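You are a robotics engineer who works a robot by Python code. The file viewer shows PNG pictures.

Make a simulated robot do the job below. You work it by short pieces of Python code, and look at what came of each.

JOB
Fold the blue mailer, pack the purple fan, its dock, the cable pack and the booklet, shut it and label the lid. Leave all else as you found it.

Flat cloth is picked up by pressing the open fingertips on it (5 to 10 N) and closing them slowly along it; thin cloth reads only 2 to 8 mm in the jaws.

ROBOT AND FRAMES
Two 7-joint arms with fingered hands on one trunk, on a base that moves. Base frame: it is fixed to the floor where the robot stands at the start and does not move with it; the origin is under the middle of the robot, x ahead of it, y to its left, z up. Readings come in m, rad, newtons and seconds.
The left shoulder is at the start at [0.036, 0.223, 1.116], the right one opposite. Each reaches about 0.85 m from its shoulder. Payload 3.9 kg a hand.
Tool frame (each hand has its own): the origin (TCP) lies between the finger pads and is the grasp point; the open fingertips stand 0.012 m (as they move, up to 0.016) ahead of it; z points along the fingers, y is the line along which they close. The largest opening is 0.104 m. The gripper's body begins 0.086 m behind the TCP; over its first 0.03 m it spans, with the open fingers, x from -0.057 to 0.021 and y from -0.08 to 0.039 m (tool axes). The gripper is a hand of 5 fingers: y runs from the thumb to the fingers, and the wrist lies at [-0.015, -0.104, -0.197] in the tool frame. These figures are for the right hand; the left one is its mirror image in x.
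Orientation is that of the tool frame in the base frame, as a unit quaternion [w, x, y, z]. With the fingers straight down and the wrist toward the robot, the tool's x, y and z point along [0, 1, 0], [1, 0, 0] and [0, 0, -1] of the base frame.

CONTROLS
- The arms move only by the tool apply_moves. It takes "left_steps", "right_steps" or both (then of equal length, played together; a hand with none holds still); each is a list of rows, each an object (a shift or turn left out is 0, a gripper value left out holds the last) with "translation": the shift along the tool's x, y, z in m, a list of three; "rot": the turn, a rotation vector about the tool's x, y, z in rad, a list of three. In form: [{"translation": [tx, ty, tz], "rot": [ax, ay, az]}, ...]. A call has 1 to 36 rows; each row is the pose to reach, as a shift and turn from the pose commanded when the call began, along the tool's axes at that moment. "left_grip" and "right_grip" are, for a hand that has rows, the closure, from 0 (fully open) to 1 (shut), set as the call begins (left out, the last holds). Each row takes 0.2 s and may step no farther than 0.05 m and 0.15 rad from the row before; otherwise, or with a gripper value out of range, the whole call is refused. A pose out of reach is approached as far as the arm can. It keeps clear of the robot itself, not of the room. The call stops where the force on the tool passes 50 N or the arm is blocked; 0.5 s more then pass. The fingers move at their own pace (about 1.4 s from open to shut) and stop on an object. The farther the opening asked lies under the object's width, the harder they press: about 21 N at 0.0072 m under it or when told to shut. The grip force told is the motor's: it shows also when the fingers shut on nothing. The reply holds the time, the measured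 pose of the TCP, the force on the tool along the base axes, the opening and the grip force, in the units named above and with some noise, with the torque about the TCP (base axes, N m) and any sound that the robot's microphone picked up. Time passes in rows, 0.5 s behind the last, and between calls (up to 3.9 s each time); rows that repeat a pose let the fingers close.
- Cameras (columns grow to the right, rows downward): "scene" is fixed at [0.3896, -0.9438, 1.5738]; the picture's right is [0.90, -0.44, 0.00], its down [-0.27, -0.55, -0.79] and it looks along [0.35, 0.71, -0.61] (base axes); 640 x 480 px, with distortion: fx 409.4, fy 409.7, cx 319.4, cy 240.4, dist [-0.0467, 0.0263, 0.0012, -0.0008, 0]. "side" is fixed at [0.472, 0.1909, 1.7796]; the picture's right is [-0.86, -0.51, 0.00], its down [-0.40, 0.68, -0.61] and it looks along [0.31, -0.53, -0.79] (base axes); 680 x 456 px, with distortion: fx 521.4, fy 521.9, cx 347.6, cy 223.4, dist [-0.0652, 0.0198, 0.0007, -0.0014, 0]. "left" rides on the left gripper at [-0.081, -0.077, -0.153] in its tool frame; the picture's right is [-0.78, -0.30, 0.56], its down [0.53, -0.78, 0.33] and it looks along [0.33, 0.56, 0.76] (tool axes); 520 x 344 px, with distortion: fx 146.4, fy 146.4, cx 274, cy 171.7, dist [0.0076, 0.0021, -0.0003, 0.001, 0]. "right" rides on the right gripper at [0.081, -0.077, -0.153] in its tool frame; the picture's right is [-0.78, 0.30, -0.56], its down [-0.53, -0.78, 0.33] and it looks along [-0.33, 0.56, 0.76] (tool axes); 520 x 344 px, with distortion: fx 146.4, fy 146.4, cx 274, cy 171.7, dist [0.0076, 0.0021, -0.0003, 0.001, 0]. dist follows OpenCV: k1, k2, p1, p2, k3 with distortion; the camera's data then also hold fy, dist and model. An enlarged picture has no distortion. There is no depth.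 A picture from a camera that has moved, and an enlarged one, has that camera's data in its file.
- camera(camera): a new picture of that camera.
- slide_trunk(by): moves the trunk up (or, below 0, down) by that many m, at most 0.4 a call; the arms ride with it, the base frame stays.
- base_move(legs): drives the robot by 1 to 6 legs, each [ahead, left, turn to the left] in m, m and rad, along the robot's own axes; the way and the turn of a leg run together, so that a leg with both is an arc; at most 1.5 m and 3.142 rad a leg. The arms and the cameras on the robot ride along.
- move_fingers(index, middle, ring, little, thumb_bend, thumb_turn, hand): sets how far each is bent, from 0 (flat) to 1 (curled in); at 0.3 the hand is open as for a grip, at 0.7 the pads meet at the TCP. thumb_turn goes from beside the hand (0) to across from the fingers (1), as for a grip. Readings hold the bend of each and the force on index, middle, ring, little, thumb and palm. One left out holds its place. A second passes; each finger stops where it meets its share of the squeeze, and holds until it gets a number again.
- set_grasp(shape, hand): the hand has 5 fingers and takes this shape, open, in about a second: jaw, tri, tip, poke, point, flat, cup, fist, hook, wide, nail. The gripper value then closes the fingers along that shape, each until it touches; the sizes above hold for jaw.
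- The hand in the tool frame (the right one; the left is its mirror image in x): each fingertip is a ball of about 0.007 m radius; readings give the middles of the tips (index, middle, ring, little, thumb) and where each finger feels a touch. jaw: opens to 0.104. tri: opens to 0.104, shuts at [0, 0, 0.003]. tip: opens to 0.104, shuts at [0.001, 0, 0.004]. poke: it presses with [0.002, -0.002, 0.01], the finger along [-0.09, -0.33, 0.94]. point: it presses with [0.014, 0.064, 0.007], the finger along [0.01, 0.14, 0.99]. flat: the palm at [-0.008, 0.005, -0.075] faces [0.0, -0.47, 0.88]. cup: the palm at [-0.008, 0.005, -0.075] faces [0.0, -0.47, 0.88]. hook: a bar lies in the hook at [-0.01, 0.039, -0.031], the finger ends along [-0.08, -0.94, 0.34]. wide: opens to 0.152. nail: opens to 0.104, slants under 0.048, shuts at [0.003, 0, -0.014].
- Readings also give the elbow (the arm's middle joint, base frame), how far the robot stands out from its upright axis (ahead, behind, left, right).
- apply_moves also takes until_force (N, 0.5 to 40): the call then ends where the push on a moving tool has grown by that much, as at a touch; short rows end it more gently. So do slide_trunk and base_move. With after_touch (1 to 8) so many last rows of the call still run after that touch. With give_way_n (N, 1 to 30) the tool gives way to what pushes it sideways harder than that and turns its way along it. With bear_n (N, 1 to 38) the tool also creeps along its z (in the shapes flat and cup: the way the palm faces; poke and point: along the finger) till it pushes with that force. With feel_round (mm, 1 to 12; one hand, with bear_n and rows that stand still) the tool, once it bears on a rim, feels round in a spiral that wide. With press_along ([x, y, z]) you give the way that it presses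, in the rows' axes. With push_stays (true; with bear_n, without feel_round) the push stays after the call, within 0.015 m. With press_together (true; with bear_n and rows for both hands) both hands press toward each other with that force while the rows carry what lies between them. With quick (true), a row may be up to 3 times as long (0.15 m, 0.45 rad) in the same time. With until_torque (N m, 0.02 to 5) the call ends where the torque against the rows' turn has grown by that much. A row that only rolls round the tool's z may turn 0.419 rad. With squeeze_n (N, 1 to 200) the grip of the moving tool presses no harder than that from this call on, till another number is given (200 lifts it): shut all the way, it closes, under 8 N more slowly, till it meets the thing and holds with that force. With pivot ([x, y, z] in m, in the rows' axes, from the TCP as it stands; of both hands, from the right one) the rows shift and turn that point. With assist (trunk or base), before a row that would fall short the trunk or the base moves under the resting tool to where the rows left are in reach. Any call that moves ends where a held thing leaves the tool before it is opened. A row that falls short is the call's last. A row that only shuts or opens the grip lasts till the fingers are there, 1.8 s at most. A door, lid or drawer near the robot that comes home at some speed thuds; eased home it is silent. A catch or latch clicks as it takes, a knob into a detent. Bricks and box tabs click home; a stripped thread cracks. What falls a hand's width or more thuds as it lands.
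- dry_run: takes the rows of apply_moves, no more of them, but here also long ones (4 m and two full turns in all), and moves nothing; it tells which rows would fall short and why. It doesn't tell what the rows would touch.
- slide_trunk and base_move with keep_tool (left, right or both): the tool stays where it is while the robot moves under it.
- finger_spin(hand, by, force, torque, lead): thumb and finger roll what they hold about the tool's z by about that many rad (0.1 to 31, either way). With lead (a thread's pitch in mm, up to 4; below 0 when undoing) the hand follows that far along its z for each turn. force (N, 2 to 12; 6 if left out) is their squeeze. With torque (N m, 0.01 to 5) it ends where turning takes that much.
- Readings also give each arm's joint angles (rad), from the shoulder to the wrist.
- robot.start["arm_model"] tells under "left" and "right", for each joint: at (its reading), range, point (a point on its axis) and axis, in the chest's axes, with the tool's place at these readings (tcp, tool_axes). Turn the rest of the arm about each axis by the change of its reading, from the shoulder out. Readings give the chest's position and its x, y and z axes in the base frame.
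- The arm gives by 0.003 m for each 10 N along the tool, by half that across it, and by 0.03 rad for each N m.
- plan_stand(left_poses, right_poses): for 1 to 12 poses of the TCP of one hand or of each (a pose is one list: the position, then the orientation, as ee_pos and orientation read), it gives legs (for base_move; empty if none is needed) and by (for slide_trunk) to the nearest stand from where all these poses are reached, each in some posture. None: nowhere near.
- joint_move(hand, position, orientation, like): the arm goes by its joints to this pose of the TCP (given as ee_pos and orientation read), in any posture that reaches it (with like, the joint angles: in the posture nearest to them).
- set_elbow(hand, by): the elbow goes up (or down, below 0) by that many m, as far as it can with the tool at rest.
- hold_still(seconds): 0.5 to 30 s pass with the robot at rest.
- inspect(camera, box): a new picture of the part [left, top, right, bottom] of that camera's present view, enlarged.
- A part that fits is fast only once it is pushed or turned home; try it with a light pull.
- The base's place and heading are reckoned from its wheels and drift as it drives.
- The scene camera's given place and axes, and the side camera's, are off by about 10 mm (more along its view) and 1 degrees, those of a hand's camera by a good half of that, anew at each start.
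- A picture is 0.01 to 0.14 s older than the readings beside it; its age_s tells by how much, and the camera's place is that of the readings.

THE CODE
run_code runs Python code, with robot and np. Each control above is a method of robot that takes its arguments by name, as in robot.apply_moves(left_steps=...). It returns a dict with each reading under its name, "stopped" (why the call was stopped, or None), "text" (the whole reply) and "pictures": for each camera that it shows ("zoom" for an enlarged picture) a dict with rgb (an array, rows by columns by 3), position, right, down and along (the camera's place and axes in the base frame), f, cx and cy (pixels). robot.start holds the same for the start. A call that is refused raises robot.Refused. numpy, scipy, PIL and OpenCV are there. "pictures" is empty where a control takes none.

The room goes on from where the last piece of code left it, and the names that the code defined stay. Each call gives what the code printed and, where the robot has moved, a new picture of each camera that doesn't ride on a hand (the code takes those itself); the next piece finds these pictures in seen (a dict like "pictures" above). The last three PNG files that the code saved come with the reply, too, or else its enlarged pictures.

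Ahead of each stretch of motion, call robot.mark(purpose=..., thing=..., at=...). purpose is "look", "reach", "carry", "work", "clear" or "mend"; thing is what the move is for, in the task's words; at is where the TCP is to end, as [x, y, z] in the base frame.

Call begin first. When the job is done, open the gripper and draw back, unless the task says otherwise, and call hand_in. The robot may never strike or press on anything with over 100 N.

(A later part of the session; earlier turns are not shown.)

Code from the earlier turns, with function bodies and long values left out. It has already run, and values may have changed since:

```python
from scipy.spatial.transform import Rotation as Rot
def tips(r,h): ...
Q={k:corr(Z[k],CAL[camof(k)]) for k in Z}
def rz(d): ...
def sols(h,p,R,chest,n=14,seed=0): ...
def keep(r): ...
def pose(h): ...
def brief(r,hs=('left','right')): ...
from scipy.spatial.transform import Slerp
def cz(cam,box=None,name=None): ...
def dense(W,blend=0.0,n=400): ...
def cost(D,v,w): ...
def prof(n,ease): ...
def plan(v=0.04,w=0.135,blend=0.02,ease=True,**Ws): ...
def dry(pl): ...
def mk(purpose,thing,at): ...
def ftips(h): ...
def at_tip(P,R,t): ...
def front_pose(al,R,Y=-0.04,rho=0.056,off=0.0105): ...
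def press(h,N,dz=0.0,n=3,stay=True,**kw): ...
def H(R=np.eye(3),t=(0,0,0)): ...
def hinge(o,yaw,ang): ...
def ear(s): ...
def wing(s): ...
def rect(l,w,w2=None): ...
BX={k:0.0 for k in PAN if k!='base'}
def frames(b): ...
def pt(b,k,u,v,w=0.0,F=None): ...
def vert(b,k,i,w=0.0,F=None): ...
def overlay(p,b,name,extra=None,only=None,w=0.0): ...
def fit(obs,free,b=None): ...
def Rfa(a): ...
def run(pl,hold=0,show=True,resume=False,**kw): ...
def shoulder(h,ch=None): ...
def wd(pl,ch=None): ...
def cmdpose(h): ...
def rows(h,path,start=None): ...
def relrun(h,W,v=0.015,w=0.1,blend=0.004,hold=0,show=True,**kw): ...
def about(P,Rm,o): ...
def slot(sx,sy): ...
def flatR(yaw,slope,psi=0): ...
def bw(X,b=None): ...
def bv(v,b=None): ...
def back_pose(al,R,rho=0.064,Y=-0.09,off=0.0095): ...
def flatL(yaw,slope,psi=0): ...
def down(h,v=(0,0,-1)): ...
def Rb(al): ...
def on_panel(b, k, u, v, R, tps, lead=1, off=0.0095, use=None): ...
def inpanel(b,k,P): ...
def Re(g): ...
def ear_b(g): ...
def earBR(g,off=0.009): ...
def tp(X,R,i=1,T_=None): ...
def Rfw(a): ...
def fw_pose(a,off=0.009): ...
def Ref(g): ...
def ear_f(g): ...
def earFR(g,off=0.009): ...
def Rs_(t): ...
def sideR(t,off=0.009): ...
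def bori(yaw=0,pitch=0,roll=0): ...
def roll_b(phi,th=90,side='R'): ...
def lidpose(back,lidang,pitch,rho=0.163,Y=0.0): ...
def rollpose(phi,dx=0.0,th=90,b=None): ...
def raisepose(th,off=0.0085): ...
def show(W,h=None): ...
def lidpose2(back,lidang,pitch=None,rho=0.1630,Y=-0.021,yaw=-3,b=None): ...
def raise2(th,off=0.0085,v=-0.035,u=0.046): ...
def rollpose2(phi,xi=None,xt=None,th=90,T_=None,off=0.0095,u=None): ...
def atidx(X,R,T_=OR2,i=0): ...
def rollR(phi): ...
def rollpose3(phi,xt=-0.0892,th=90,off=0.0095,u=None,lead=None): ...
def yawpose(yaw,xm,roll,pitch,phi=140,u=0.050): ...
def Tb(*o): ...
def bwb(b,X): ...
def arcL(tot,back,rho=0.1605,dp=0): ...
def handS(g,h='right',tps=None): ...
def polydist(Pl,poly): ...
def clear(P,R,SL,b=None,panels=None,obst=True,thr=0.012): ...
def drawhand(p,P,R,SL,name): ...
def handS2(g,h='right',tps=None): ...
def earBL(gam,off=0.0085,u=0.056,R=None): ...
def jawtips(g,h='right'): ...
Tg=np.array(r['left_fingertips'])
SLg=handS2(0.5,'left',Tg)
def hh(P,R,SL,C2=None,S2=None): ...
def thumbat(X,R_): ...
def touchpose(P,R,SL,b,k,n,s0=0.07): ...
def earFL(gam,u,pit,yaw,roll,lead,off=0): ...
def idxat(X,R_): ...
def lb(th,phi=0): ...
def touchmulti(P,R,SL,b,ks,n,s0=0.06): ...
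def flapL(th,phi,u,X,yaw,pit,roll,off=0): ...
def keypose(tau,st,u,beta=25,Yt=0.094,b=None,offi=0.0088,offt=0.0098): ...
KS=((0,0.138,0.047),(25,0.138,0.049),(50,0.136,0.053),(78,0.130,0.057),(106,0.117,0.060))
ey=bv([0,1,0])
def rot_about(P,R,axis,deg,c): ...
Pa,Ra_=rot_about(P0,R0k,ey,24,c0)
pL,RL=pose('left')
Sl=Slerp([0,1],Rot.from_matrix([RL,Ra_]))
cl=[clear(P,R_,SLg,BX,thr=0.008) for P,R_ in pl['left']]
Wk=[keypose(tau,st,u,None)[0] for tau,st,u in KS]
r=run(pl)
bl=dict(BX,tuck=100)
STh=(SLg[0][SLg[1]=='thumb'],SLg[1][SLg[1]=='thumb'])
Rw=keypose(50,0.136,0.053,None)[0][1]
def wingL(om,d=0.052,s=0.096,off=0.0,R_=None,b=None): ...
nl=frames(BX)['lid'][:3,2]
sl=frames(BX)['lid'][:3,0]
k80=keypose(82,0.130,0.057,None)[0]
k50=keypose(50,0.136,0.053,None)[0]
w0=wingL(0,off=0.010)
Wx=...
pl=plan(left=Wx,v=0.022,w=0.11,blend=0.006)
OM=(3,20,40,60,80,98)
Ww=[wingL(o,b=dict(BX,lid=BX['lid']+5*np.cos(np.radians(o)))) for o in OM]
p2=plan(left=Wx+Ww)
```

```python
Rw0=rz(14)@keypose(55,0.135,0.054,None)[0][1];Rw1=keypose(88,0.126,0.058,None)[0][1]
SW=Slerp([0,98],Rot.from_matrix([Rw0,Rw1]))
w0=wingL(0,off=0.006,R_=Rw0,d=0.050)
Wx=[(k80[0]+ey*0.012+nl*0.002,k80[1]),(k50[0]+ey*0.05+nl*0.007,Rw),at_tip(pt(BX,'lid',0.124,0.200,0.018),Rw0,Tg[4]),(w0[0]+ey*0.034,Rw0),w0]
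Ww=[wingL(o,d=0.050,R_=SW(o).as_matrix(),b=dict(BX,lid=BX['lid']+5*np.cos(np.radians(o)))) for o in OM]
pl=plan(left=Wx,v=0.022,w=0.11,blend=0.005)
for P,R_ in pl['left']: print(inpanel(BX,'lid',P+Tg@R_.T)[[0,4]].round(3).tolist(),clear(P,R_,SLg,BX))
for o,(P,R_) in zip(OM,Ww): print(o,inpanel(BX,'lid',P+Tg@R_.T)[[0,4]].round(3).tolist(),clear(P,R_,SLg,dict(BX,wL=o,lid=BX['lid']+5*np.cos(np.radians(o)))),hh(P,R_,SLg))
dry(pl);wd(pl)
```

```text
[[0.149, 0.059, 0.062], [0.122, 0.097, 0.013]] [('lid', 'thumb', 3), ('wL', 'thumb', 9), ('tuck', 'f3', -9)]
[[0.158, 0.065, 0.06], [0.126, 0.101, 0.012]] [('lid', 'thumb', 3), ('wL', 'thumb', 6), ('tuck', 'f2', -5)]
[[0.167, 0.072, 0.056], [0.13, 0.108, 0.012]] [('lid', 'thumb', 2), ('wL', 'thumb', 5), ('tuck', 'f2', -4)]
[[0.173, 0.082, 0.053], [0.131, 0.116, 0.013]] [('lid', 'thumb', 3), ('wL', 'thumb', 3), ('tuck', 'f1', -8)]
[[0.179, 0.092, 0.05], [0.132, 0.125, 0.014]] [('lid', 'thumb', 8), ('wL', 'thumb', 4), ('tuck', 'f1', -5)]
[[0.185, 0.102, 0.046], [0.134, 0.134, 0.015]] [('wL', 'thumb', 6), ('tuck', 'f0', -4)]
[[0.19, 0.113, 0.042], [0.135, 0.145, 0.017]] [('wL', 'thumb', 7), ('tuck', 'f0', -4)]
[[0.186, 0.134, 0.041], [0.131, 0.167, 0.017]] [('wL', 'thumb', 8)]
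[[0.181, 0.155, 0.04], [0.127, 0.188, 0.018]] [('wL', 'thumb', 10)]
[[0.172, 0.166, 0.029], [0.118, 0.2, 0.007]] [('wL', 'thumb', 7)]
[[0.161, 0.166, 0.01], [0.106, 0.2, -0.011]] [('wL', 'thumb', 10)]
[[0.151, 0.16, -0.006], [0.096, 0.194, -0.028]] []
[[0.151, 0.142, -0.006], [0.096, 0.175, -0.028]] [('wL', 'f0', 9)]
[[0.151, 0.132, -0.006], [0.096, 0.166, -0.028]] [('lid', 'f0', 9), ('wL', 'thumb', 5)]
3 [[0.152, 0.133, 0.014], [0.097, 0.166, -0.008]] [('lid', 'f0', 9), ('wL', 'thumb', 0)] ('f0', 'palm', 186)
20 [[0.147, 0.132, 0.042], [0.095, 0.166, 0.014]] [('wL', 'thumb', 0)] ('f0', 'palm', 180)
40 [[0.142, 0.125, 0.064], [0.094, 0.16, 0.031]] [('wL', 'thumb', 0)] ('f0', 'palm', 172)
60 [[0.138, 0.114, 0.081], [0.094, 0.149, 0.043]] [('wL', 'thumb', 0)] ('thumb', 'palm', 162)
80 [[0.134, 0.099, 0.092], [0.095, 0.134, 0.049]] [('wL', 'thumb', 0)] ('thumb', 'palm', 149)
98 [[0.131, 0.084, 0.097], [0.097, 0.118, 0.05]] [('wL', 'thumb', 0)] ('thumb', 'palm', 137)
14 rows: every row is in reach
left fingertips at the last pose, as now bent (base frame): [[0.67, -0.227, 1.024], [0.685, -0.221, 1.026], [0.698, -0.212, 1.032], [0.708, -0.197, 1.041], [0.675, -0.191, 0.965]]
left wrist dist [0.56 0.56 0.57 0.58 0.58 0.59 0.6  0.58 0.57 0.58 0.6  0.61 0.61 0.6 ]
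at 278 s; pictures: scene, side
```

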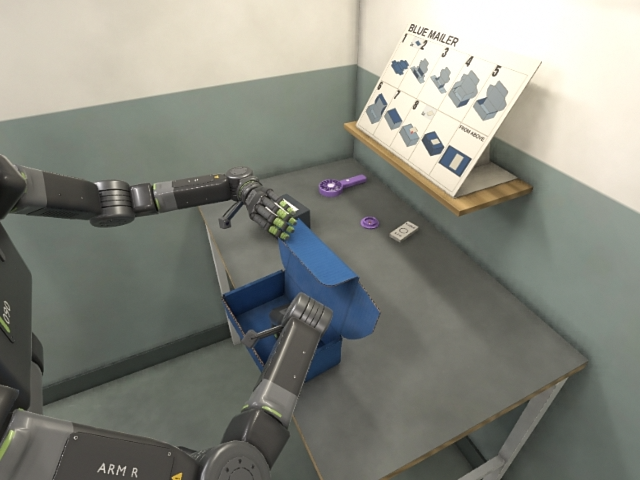

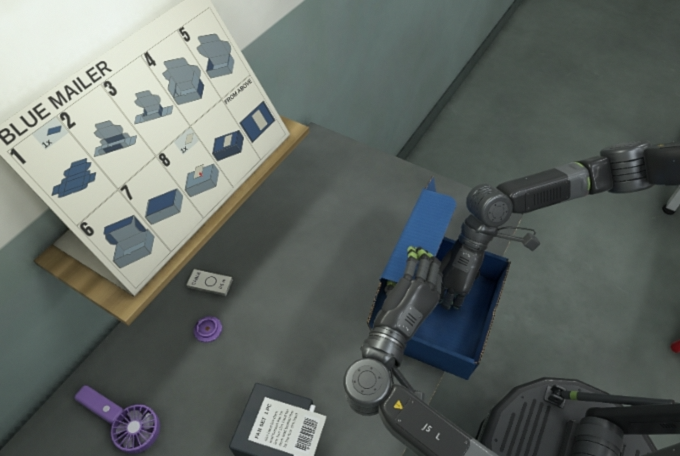

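```python
mk('reach','blue mailer',w0[0])
r=run(pl,resume=True)
Q['s_c']=cz('scene',[230,140,410,300]);Q['d_c']=cz('side',[300,150,520,400]);Q['l_c']=cz('left',[160,80,420,280])
overlay(Q['s_c'],BX,'a_scene.png',extra=tips(r,'left'));overlay(Q['d_c'],BX,'a_side.png',extra=tips(r,'left'));overlay(Q['l_c'],BX,'a_left.png',extra=tips(r,'left'))
print(inpanel(BX,'lid',tips(r,'left')).round(4))
```

```text
t 281.1 stopped: None
  left pos [0.6732, -0.2057, 0.9956] F [-0.6, 0.2, 0.0] T [-0.03, 0.0, 0.05] w 0.0518 g 0.1 ff [0.0, 0.0, 0.0, 0.1, 0.0, 0.0] q [0.79, 0.52, -0.56, 0.7, -0.59, 1.38, 1.17]
  right pos [0.5535, -0.4034, 0.8133] F [-0.7, -0.7, 15.9] T [-0.05, 0.09, -0.02] w 0.0124 g 0.6 ff [5.2, 1.1, 0.0, 0.0, 9.6, 0.0] q [0.77, 0.31, -1.06, 1.28, 1.27, -1.05, -0.85]
   right_still pressing with 16
   right_touch [[0.0086, 0.0093, 0.0111], [-0.0067, 0.0094, 0.0106], None, None, [0.004, -0.0107, 0.011]]
   left joints allow a turn about the tool's z of [0.349, -4.538]
  err left [ 1.3  0.1 -1.7] mm [0.2 0.6 0.1] deg
[[ 0.1494  0.1315 -0.0083]
 [ 0.1563  0.1359 -0.0236]
 [ 0.1645  0.1434 -0.0359]
 [ 0.177   0.1569 -0.0439]
 [ 0.0956  0.1652 -0.0287]]
at 281 s; pictures: scene, side, a_scene.png, a_side.png, a_left.png
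```

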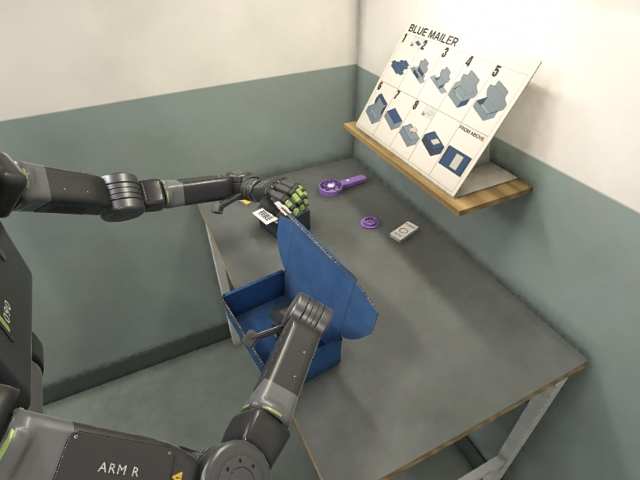

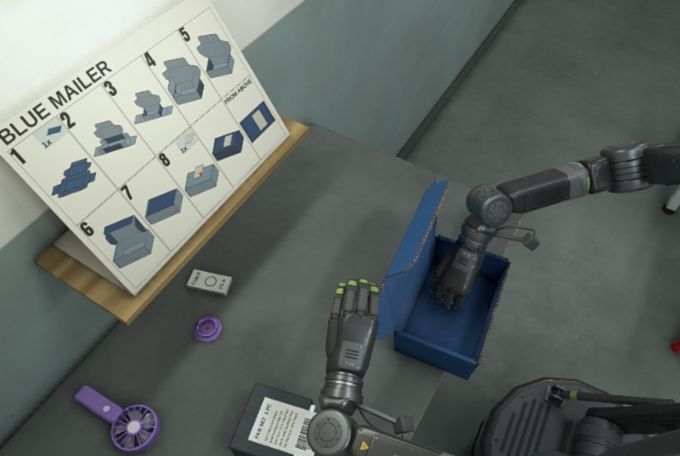

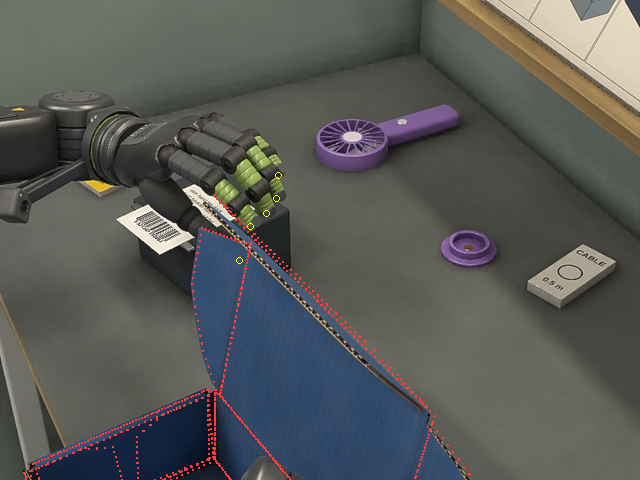

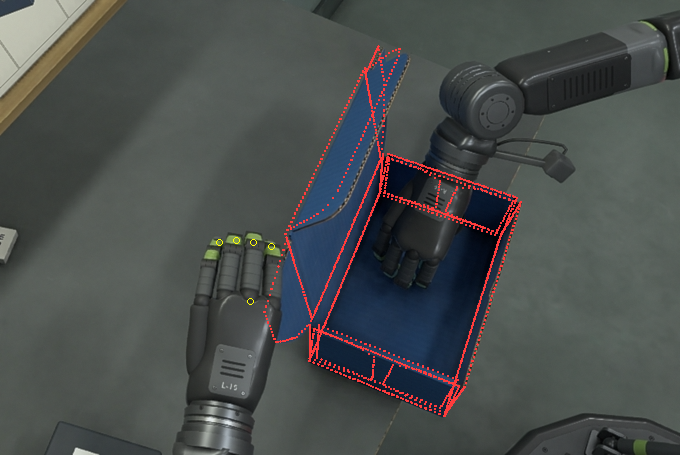

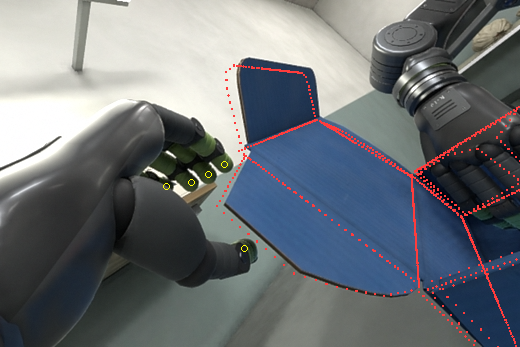

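```python
bb=fit([('l_c','lid',1,247,150),('l_c','wL',5,226,205),('l_c','wL',4,304,274),('l_c','tuck',3,258,58),('l_c','lid',2,318,119),('d_c','lid',1,290,233),('s_c','lid',2,428,413),('s_c','wL',5,200,229),('d_c','tuck',3,343,208)],['lid','tuck','wL'],BX)
BX.update(lid=bb['lid'],tuck=bb['tuck'])
Ww=[wingL(o,d=0.050,R_=SW(o).as_matrix(),b=dict(BX,lid=BX['lid']+5*np.cos(np.radians(o)))) for o in OM]
cl=[clear(P,R_,SLg,dict(BX,wL=o,lid=BX['lid']+5*np.cos(np.radians(o)))) for o,(P,R_) in zip(OM,Ww)];print(cl)
pl=plan(left=Ww,v=0.016,w=0.09,blend=0.004);dry(pl)
if all(c[2]>=-1 for row in cl for c in row):
    mk('work','blue mailer',Ww[-1][0])
    r=run(pl)
    bl=dict(BX,wL=98)
    Q['s_c']=cz('scene',[230,140,410,300]);Q['d_c']=cz('side',[300,150,520,400]);Q['l_c']=cz('left',[160,80,420,280])
    overlay(Q['s_c'],bl,'a_scene.png',extra=tips(r,'left'));overlay(Q['d_c'],bl,'a_side.png',extra=tips(r,'left'));overlay(Q['l_c'],bl,'a_left.png',extra=tips(r,'left'))
```

```text
{'lid': -9.2, 'tuck': 60.7, 'wL': 2.3} res mm [-6.  -0.5 -4.  -1.8 -3.9 -2.1 -3.5  0.7 -0.9 -0.4 -2.8  1.6  3.2  2.1 -1.5 -0.1  9.9 -3.8]
[[('lid', 'f0', 9), ('wL', 'thumb', 0)], [('wL', 'thumb', 0)], [('wL', 'thumb', 0)], [('wL', 'thumb', 0), ('tuck', 'f2', 9)], [('wL', 'thumb', 0), ('tuck', 'f3', 5)], [('wL', 'thumb', 0), ('tuck', 'f3', 9)]]
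10 rows: every row is in reach
left fingertips at the last pose, as now bent (base frame): [[0.568, -0.287, 1.032], [0.582, -0.284, 1.042], [0.593, -0.279, 1.053], [0.6, -0.268, 1.068], [0.601, -0.249, 0.987]]
t 283.6 stopped: None
  left pos [0.5856, -0.2532, 1.0213] F [-0.4, 19.9, 10.5] T [-0.54, -0.08, -0.21] w 0.0502 g 0.0 ff [0.0, 17.2, 0.0, 0.0, 2.1, 0.1] q [0.61, 0.62, -0.52, 1.17, -0.64, 1.41, 0.89]
  right pos [0.5535, -0.4043, 0.8178] F [2.4, -2.9, 18.7] T [-0.1, 0.0, -0.01] w 0.0125 g 0.3 ff [6.0, 1.7, 0.1, 0.0, 11.2, 0.0] q [0.77, 0.32, -1.06, 1.29, 1.27, -1.05, -0.84]
   left_touch [None, [0.0077, 0.0285, 0.0078], None, None, [-0.006, -0.0317, 0.0026]]
   right_still pressing with 16
   right_touch [[0.0087, 0.0077, 0.0097], [-0.0063, 0.0089, 0.0097], None, None, [0.0024, -0.0129, 0.0111]]
   left joints allow a turn about the tool's z of [6.283, -4.538]
  err left [-0.4 10.9  9.8] mm [-1.4 -0.9 -0. ] deg
at 285 s; pictures: scene, side, a_scene.png, a_side.png, a_left.png
```

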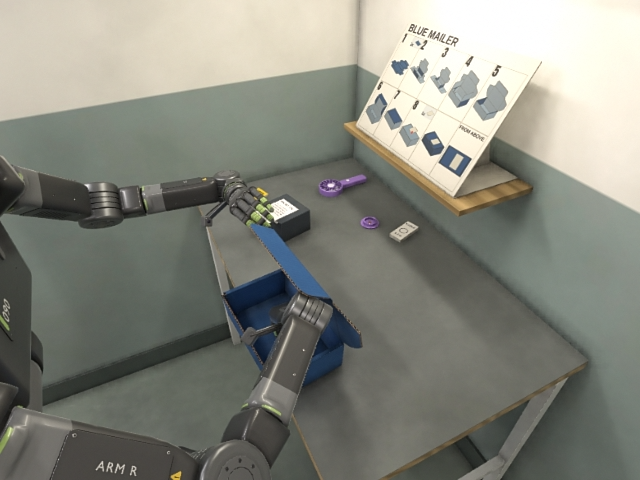

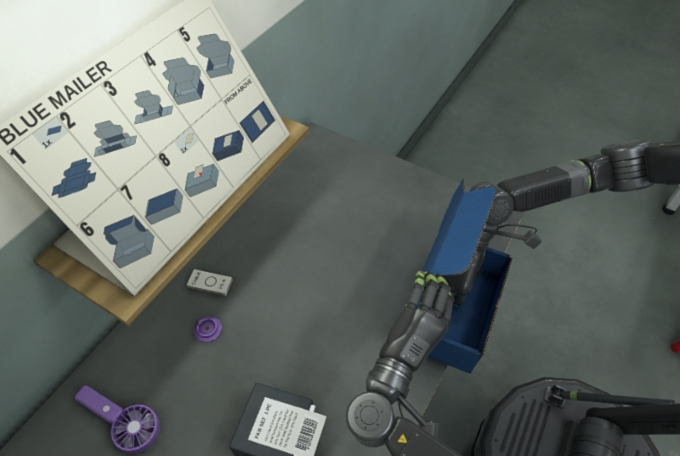

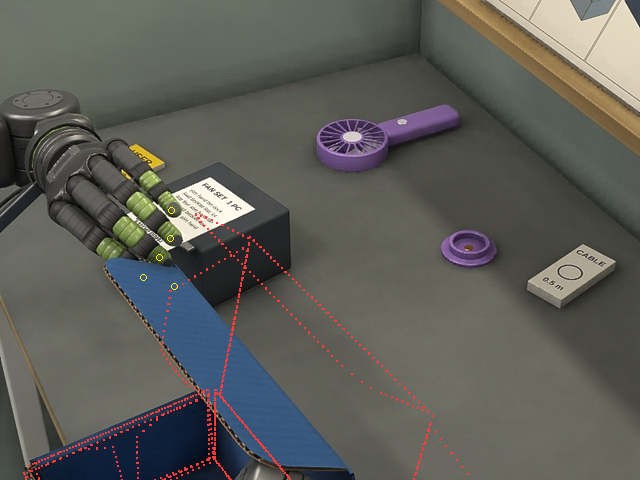

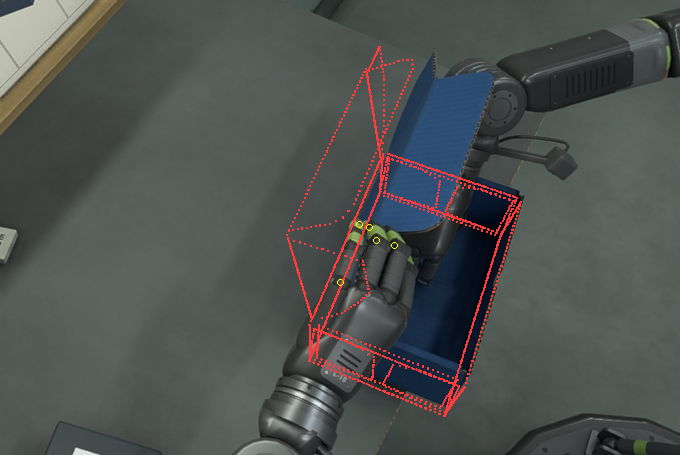

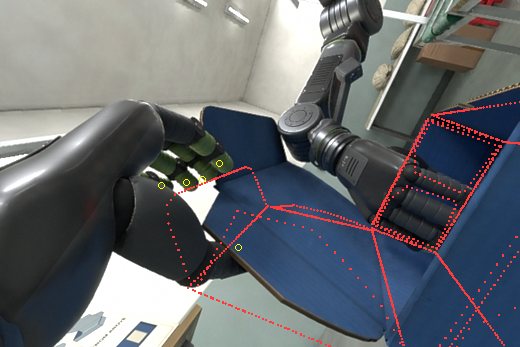

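```python
pL,RL=pose('left')
P=(pL+bv([0.004,0.022,0.006]),RL)
mk('mend','blue mailer',P[0])
r=run(plan(left=[P],v=0.014),resume=True)
Q['s_c']=cz('scene',[200,180,410,400],'a_scene.png');Q['d_c']=cz('side',[330,150,550,400],'a_side.png');Q['l_c']=cz('left',[160,80,420,280],'a_left.png')
print(inpanel(BX,'base',tips(r,'left')).round(4))
```

```text
t 285.9 stopped: None
  left pos [0.5879, -0.2311, 1.0237] F [0.0, -1.1, 0.7] T [-0.02, -0.04, -0.05] w 0.0533 g 0.1 ff [0.1, 0.0, 0.0, 0.0, 0.6, 0.0] q [0.63, 0.64, -0.52, 1.11, -0.62, 1.48, 0.89]
  right pos [0.5523, -0.4068, 0.8134] F [-0.8, -1.6, 14.5] T [-0.14, 0.07, 0.01] w 0.0126 g 0.0 ff [2.3, 0.0, 0.0, 0.1, 12.3, 0.1] q [0.77, 0.31, -1.06, 1.29, 1.26, -1.05, -0.84]
   left_touch [None, None, None, None, [-0.0082, -0.0391, -0.0198]]
   right_still pressing with 16
   right_touch [[0.0084, 0.0104, 0.011], None, None, None, [0.0029, -0.0134, 0.0114]]
   left joints allow a turn about the tool's z of [6.283, -5.236]
  err left [ 0.8 -0.2 -3.6] mm [ 0.2  0.5 -0.5] deg
[[0.0275 0.117  0.2417]
 [0.0411 0.1184 0.2512]
 [0.0529 0.1215 0.2623]
 [0.0609 0.1321 0.2775]
 [0.0645 0.1492 0.1954]]
at 286 s; pictures: scene, side, a_scene.png, a_side.png, a_left.png
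```

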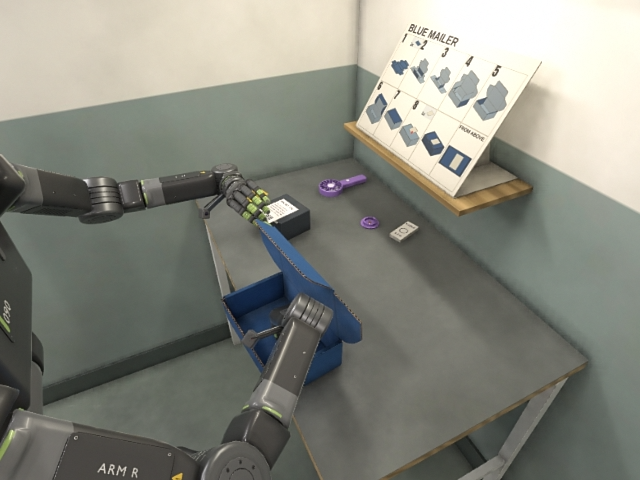

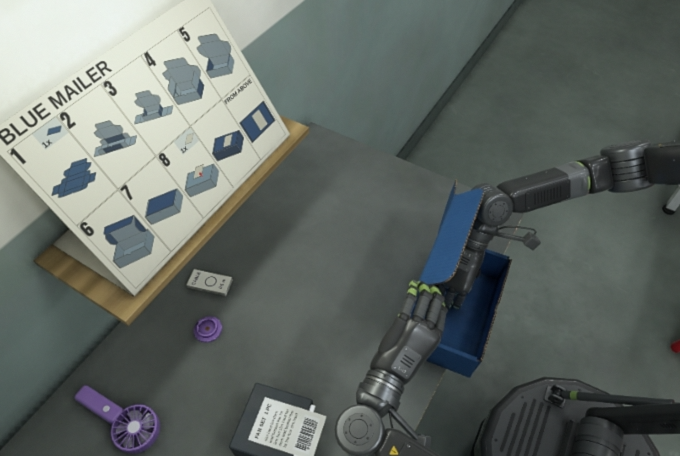

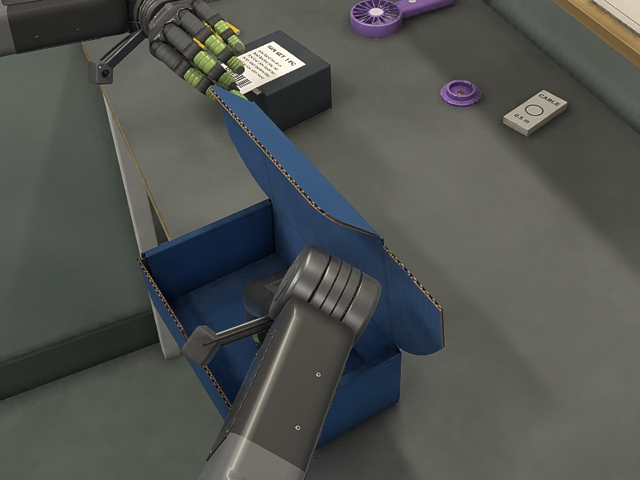

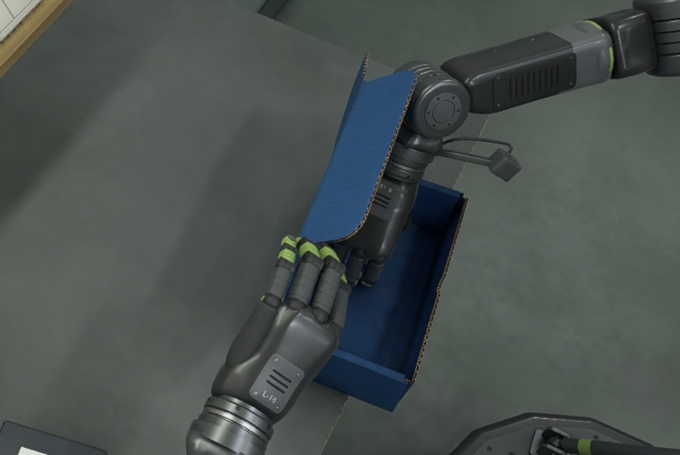

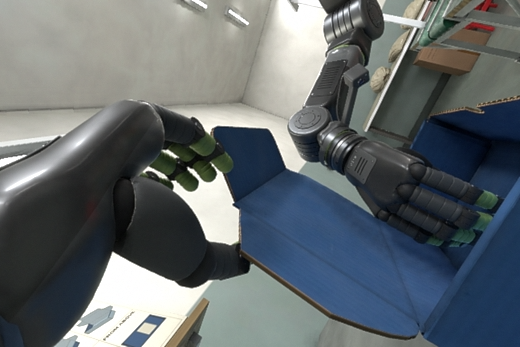

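```python
obs=[('s_c','front',2,140,259),('s_c','back',1,272,200),('s_c','back',2,401,351),('s_c','base',2,399,402),('s_c','lid',2,383,241),('s_c','wR',5,442,309),('s_c','wR',4,443,347),
('d_c','front',2,411,382),('d_c','front',1,466,198),('d_c','base',0,393,411),('d_c','tuck',6,417,72),('d_c','tuck',3,362,228),('d_c','wR',5,366,55),
('l_c','lid',1,238,205),('l_c','wL',5,241,254),('l_c','wL',4,314,305),('l_c','back',1,419,333),('l_c','lid',2,286,169)]
b=fit(obs,['x','y','yaw','front','back','lid','tuck','wL','wR'],dict(BX,lid=12,wL=10))
overlay(Q['s_c'],b,'a_scene.png',extra=tips(r,'left'));overlay(Q['d_c'],b,'a_side.png',extra=tips(r,'left'));overlay(Q['l_c'],b,'a_left.png',extra=tips(r,'left'))
print(inpanel(b,'lid',tips(r,'left')).round(4))
```

```text
{'x': 0.5554, 'y': -0.3787, 'yaw': 6.5, 'front': 86.9, 'back': 90.8, 'lid': 5.0, 'tuck': 46.5, 'wL': 11.0, 'wR': -11.0} res mm [ 0.4  0.2  0.3  2.2 -3.8  1.6 -1.4  0.4 -1.6  2.2  1.5  2.2  2.1  1.9 -0.1 -1.   0.9 -0.3 -0.7 -0.5 -7.9  2.7  7.5 -3.8  0.8 -4.3 -4.8  1.7 -0.5 -1.1 10.9
  7.1  4.   3.7  1.6 -0.2]
[[ 0.1677  0.1235  0.0302]
 [ 0.1757  0.1248  0.0157]
 [ 0.1856  0.128   0.0028]
 [ 0.1998  0.1385 -0.0066]
 [ 0.1178  0.1556 -0.0019]]
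at 286 s; pictures: a_scene.png, a_side.png, a_left.png
```

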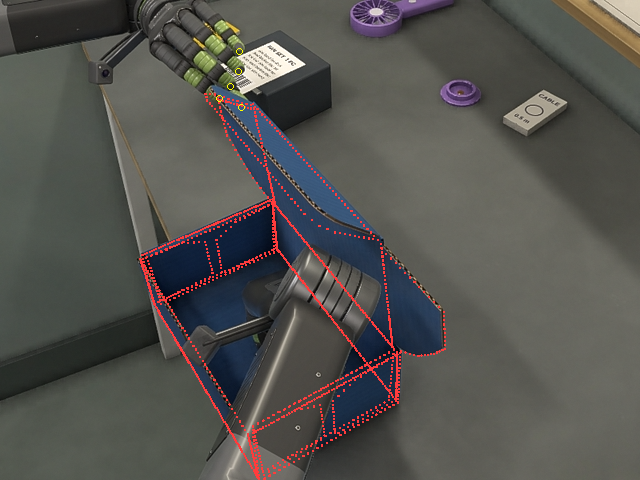

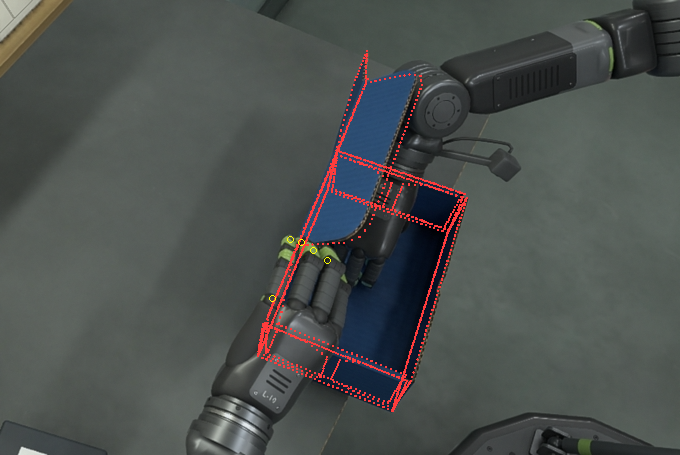

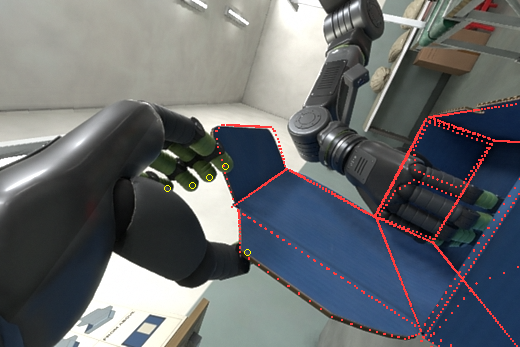

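```python
BX.update(b);BX.update(wR=-9)
T0=jawtips(0,'left');SL0=handS2(0,'left');STh0=(SL0[0][SL0[1]=='thumb'],SL0[1][SL0[1]=='thumb'])
def Ryz(y,z):
    z=np.array(z,float);z/=np.linalg.norm(z);y=np.array(y,float);y-=z*(y@z);y/=np.linalg.norm(y);return rz(BX['yaw'])@np.c_[np.cross(y,z),y,z]
pL,RL=pose('left');print((rz(-BX['yaw'])@RL).round(2))
Rq0=Ryz([-0.95,-0.25,0.12],[0.15,-0.86,-0.48])
def wingL2(om,lid,d=0.057,s=0.070,off=0.0,R_=Rq0):
    bb=dict(BX,wL=om,lid=lid)
    P,_=on_panel(bb,'wL',d,-s,R_,T0,lead=4,use=[4],off=0.0095);n=-frames(bb)['wL'][:3,2]
    P,_=touchpose(P,R_,STh0,bb,'wL',n,s0=0.03);return (P+off*n,R_)
OM=((12,5),(25,10),(42,9),(60,6),(80,2),(99,-1))
w0=wingL2(6,-3,off=0.004)
Wx=[(pL+bv([0.0,0.02,-0.004]),RL),(w0[0]+bv([0,0.006,0.02]),Rq0),w0]
pl=plan(left=Wx,v=0.016,w=0.09,blend=0.004)
for i,(P,R_) in enumerate(pl['left']): print(inpanel(BX,'base',P+T0@R_.T)[[0,4]].round(3).tolist(),clear(P,R_,SL0,dict(BX,lid=-2,wL=6)))
Ww=[wingL2(*o) for o in OM]
for o,(P,R_) in zip(OM,Ww): print(o,inpanel(BX,'base',P+T0@R_.T)[[0,4]].round(3).tolist(),clear(P,R_,SL0,dict(BX,wL=o[0],lid=o[1])),clear(P,R_,SL0,dict(BX,wL=max(o[0]-20,0),lid=18),['lid','tuck']),hh(P,R_,SL0))
dry(pl);p2=plan(left=Wx+Ww,v=0.016);dry(p2);wd(p2)
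```

```text
[[ 0.82 -0.49  0.3 ]
 [ 0.05 -0.47 -0.88]
 [ 0.57  0.74 -0.36]]
[[0.016, 0.119, 0.26], [0.079, 0.176, 0.176]] [('wL', 'thumb', -6), ('tuck', 'f1', 5)]
[[0.016, 0.131, 0.256], [0.079, 0.188, 0.173]] [('wL', 'thumb', -1)]
[[0.01, 0.133, 0.249], [0.081, 0.19, 0.171]] [('wL', 'thumb', 2)]
[[0.005, 0.135, 0.242], [0.083, 0.189, 0.17]] [('wL', 'thumb', 4)]
[[0.0, 0.136, 0.234], [0.085, 0.189, 0.17]] [('wL', 'thumb', 6)]
[[-0.005, 0.138, 0.226], [0.087, 0.189, 0.169]] [('wL', 'thumb', 7)]
[[-0.009, 0.14, 0.218], [0.088, 0.188, 0.168]] [('wL', 'thumb', 8)]
[[-0.013, 0.142, 0.21], [0.089, 0.187, 0.168]] [('wL', 'thumb', 9)]
[[-0.017, 0.145, 0.202], [0.09, 0.185, 0.168]] [('wL', 'thumb', 9)]
[[-0.02, 0.147, 0.194], [0.09, 0.184, 0.168]] [('wL', 'thumb', 8)]
[[-0.023, 0.15, 0.186], [0.09, 0.182, 0.168]] [('wL', 'thumb', 8)]
[[-0.026, 0.153, 0.176], [0.09, 0.18, 0.166]] [('wL', 'thumb', 7)]
[[-0.026, 0.149, 0.164], [0.09, 0.176, 0.154]] [('wL', 'thumb', 6)]
[[-0.026, 0.147, 0.157], [0.09, 0.174, 0.148]] [('wL', 'thumb', 5)]
(12, 5) [[-0.048, 0.147, 0.157], [0.068, 0.173, 0.147]] [('wL', 'thumb', 0)] [] ('f1', 'palm', 137)
(25, 10) [[-0.068, 0.144, 0.153], [0.048, 0.171, 0.144]] [('wL', 'thumb', 0)] [] ('f1', 'palm', 138)
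(42, 9) [[-0.082, 0.138, 0.151], [0.034, 0.164, 0.142]] [('wL', 'thumb', 0)] [] ('f1', 'palm', 136)
(60, 6) [[-0.092, 0.126, 0.152], [0.024, 0.152, 0.142]] [('wL', 'thumb', 0)] [] ('f1', 'palm', 132)
(80, 2) [[-0.097, 0.108, 0.155], [0.018, 0.135, 0.145]] [('wL', 'thumb', 0)] [] ('thumb', 'palm', 120)
(99, -1) [[-0.097, 0.089, 0.158], [0.019, 0.116, 0.148]] [('wL', 'thumb', 0)] [] ('thumb', 'palm', 104)
14 rows: every row is in reach
left fingertips at the last pose, as now bent (base frame): [[0.536, -0.227, 0.956], [0.54, -0.235, 0.971], [0.543, -0.238, 0.987], [0.543, -0.236, 1.007], [0.6, -0.206, 0.953]]
16 rows: every row is in reach
left fingertips at the last pose, as now bent (base frame): [[0.472, -0.293, 0.957], [0.476, -0.301, 0.972], [0.479, -0.304, 0.988], [0.479, -0.301, 1.008], [0.536, -0.272, 0.954]]
left wrist dist [0.56 0.57 0.58 0.58 0.59 0.59 0.59 0.59 0.58 0.57 0.55 0.54 0.53 0.52 0.52 0.52]
at 286 s; pictures: scene, side
```

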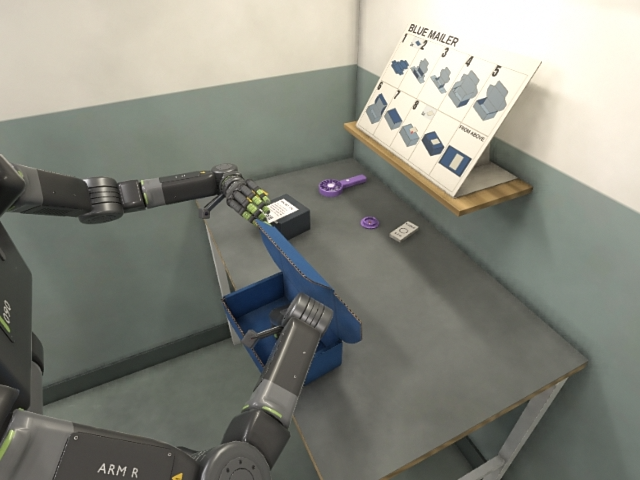

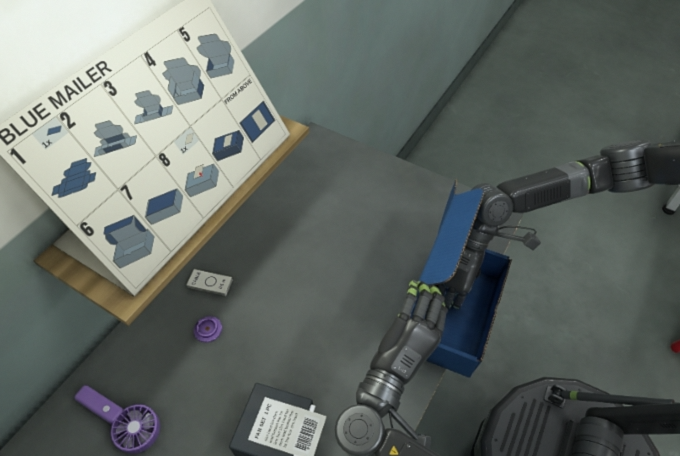

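```python
print(BX)
print([ (np.round(p,4), ) for p,R in Wx])
print(w0 if not isinstance(w0,tuple) else (np.round(w0[0],4)))
print([np.round(p,4) for p,R in Ww])
print(pose('left')[0],pose('right')[0])
a=cz('scene',[200,180,410,400],'a.png'); b_=cz('side',[330,150,590,456],'b.png')
```

```text
{'front': 86.88859497289623, 'back': 90.8372232296672, 'eFR': 90, 'eFL': 90, 'eBL': 90, 'eBR': 90, 'lid': 4.9928027084178055, 'wL': 10.961399540691552, 'wR': -9, 'tuck': 46.50537950579574, 'oL': 90, 'sL': 90, 'iL': 90, 'oR': 90, 'sR': 90, 'iR': 90, 'x': 0.5554015586956377, 'y': -0.37868227412522026, 'z': 0.8018, 'yaw': 6.462660690187628, 'tx': 0, 'ty': 0}
[(array([ 0.5856, -0.2112,  1.0197]),), (array([ 0.5683, -0.2088,  0.978 ]),), (array([ 0.5689, -0.2148,  0.958 ]),)]
[ 0.5689 -0.2148  0.958 ]
[array([ 0.5469, -0.2178,  0.9579]), array([ 0.5276, -0.2223,  0.9543]), array([ 0.5142, -0.2308,  0.9521]), array([ 0.5056, -0.2439,  0.9527]), array([ 0.5023, -0.2618,  0.9557]), array([ 0.5048, -0.2804,  0.9586])]
[ 0.5879 -0.2311  1.0237] [ 0.5523 -0.4068  0.8134]
at 286 s; pictures: a.png, b.png
```

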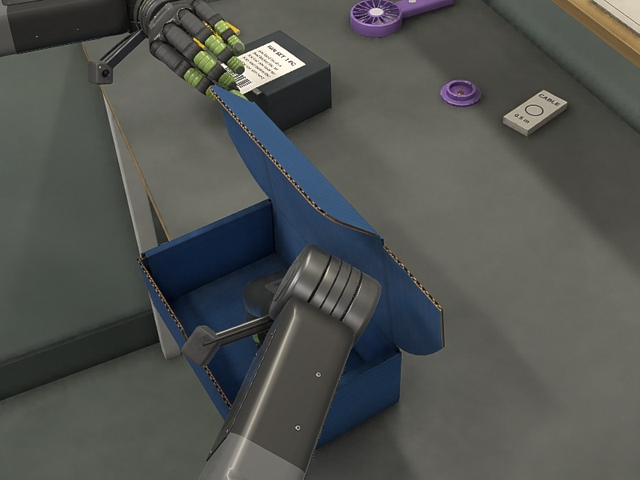

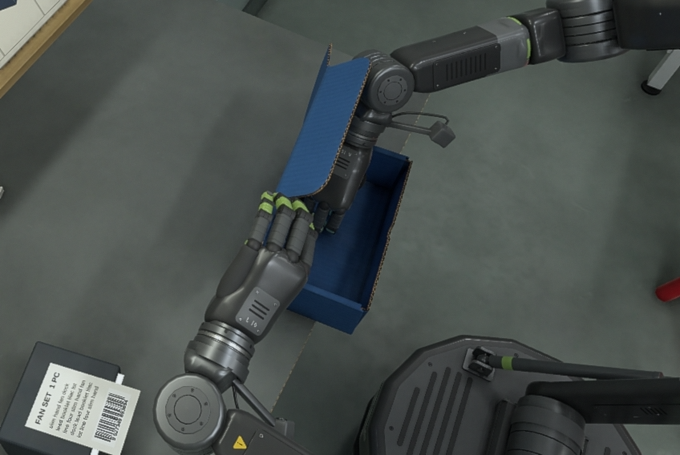

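```python
mk('mend','left lid wing of the mailer',w0[0])
r=run(pl,left_grip=0.0,resume=True)
Q['a']=cz('scene',[200,180,410,400]); Q['b']=cz('side',[330,150,590,456])
overlay(Q['a'],BX,'a.png',extra=tips(r,'left'));overlay(Q['b'],BX,'b.png',extra=tips(r,'left'))
Q['l']=cz('left',None); overlay(Q['l'],BX,'l.png',extra=tips(r,'left'))
```

```text
t 289.3 stopped: None
  left pos [0.5674, -0.2148, 0.9605] F [0.1, 0.1, 0.0] T [0.01, -0.02, 0.02] w 0.0997 g 0.0 ff [0.0, 0.0, 0.0, 0.0, 0.0, 0.1] q [0.88, 0.58, -0.73, 0.87, -1.05, 1.89, 0.22]
  right pos [0.5534, -0.4054, 0.8143] F [-0.6, -2.2, 14.5] T [-0.18, 0.08, 0.0] w 0.0127 g 0.1 ff [2.4, 0.0, 0.1, 0.0, 13.1, 0.0] q [0.77, 0.31, -1.06, 1.29, 1.26, -1.05, -0.84]
   right_still pressing with 16
   right_touch [[0.0087, 0.0109, 0.0113], None, None, None, [0.0038, -0.014, 0.0112]]
   left joints allow a turn about the tool's z of [5.76, -6.109]
  err left [-1.5  0.   2.5] mm [0.1 0.1 0.1] deg
at 289 s; pictures: scene, side, a.png, b.png, l.png
```

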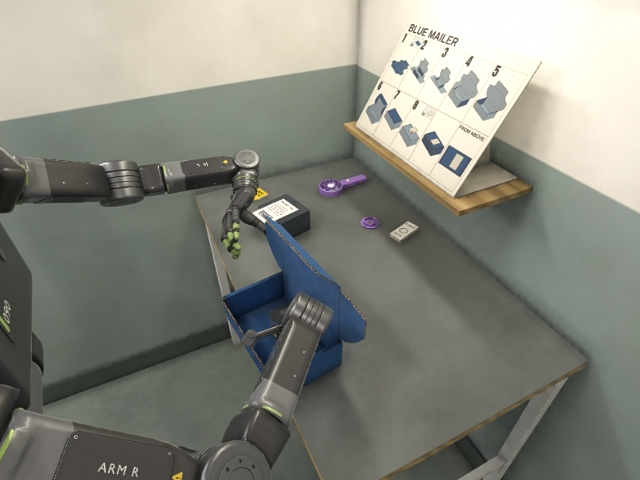

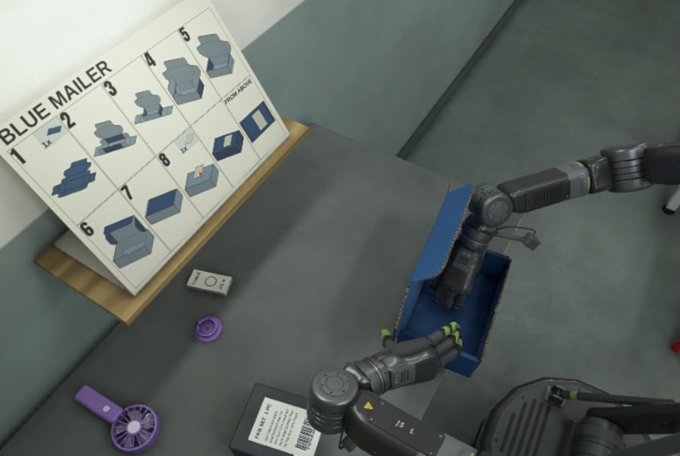

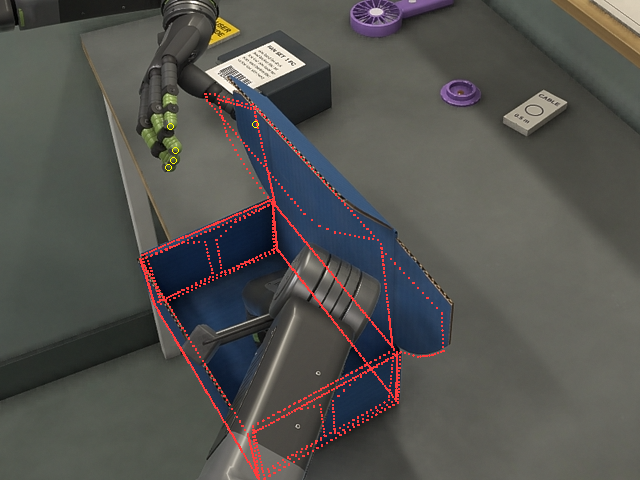

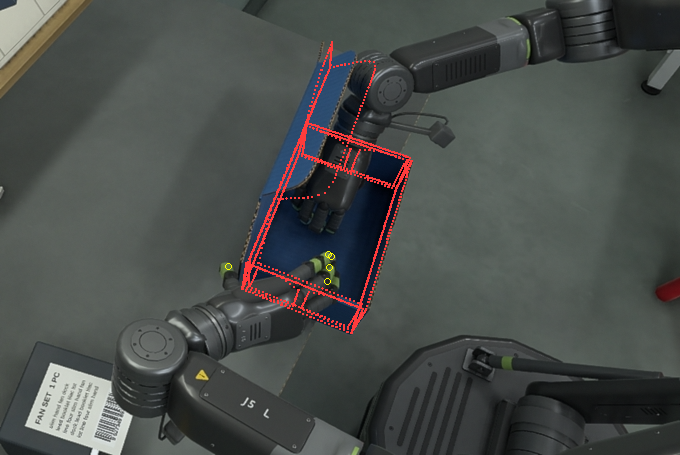

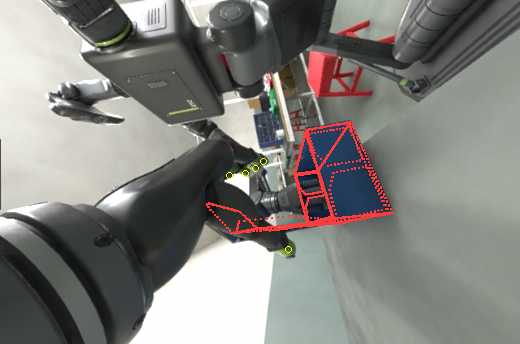

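```python
b1=dict(BX,lid=-2,wL=6)
Q['a']=cz('scene',[240,200,380,350]); Q['b']=cz('side',[350,170,530,390])
overlay(Q['a'],b1,'a.png',extra=tips(r,'left'),only=['lid','wL','wR','tuck']);overlay(Q['b'],b1,'b.png',extra=tips(r,'left'),only=['lid','wL','wR','tuck'])
Q['l']=cz('left',[190,140,350,280]); overlay(Q['l'],b1,'l.png',extra=tips(r,'left'),only=['lid','wL','wR','tuck'])
SLo=handS2(0.0,'left',tips=None) if False else SL0
for P,R in [pose('left')]+Ww: print(np.round(P,3), clear(P,R,SL0,b1,panels=['lid','tuck','oL','sL','front','back']), hh(P,R,SL0), Rot.from_matrix(R@pose('left')[1].T).as_rotvec().round(2))
```

```text
[ 0.567 -0.215  0.96 ] [] ('f1', 'palm', 136) [0. 0. 0.]
[ 0.547 -0.218  0.958] [] ('f1', 'palm', 137) [-0. -0. -0.]
[ 0.528 -0.222  0.954] [] ('f1', 'palm', 138) [-0. -0. -0.]
[ 0.514 -0.231  0.952] [] ('f1', 'palm', 136) [-0. -0. -0.]
[ 0.506 -0.244  0.953] [] ('f1', 'palm', 132) [-0. -0. -0.]
[ 0.502 -0.262  0.956] [] ('thumb', 'palm', 120) [-0. -0. -0.]
[ 0.505 -0.28   0.959] [] ('thumb', 'palm', 104) [-0. -0. -0.]
at 289 s; pictures: a.png, b.png, l.png
```

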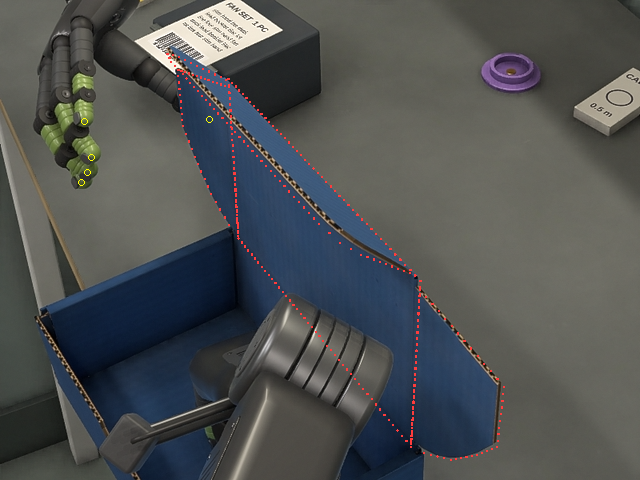

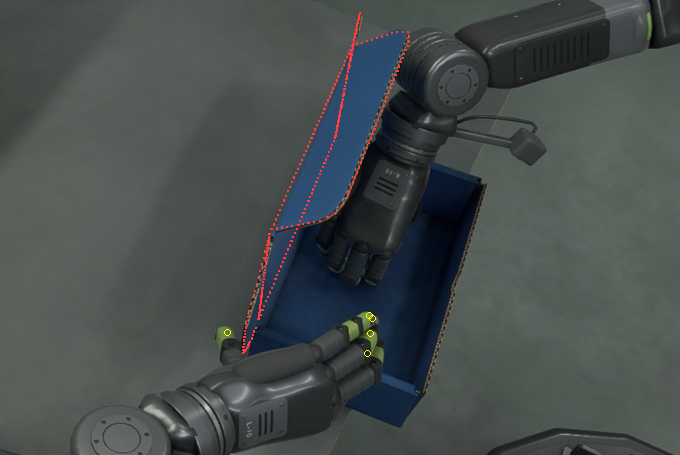

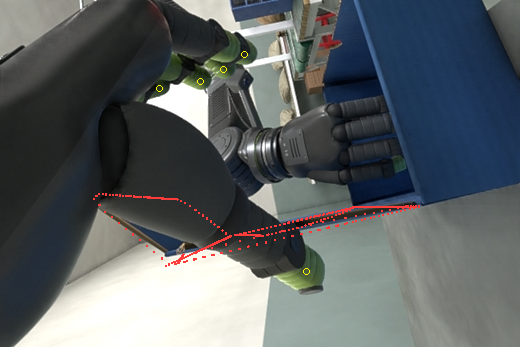

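```python
BX.update(lid=-2,wL=6)
mk('work','left lid wing of the mailer',Ww[-1][0])
r=run(plan(left=Ww[:4],v=0.016,blend=0.004),resume=True)
b1=dict(BX,lid=3,wL=55)
Q['a']=cz('scene',[240,200,380,350]); Q['b']=cz('side',[350,170,530,390])
overlay(Q['a'],b1,'a.png',extra=tips(r,'left'),only=['lid','wL','wR','tuck']);overlay(Q['b'],b1,'b.png',extra=tips(r,'left'),only=['lid','wL','wR','tuck'])
Q['l']=cz('left',[190,140,350,280]); overlay(Q['l'],b1,'l.png',extra=tips(r,'left'),only=['lid','wL','wR','tuck'])
```

```text
t 290.9 stopped: None
  left pos [0.5072, -0.2436, 0.9509] F [2.1, 1.7, -1.1] T [-0.01, 0.02, 0.09] w 0.1031 g 0.1 ff [0.1, 0.1, 0.0, 0.0, 2.2, 0.0] q [0.66, 0.71, -0.69, 1.28, -0.99, 1.71, 0.35]
  right pos [0.5535, -0.4052, 0.8144] F [0.2, -2.2, 15.6] T [-0.22, 0.11, -0.01] w 0.0127 g 0.7 ff [2.2, 0.1, 0.0, 0.0, 13.5, 0.0] q [0.77, 0.31, -1.06, 1.29, 1.26, -1.05, -0.84]
   left_touch [None, None, None, None, [-0.0002, -0.0564, 0.0046]]
   right_still pressing with 16
   right_touch [[0.0087, 0.011, 0.0119], None, None, None, [0.0038, -0.0142, 0.0106]]
   left joints allow a turn about the tool's z of [5.585, -6.109]
  err left [ 1.6  0.3 -1.8] mm [0.2 0.2 0.3] deg
at 291 s; pictures: scene, side, a.png, b.png, l.png
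```

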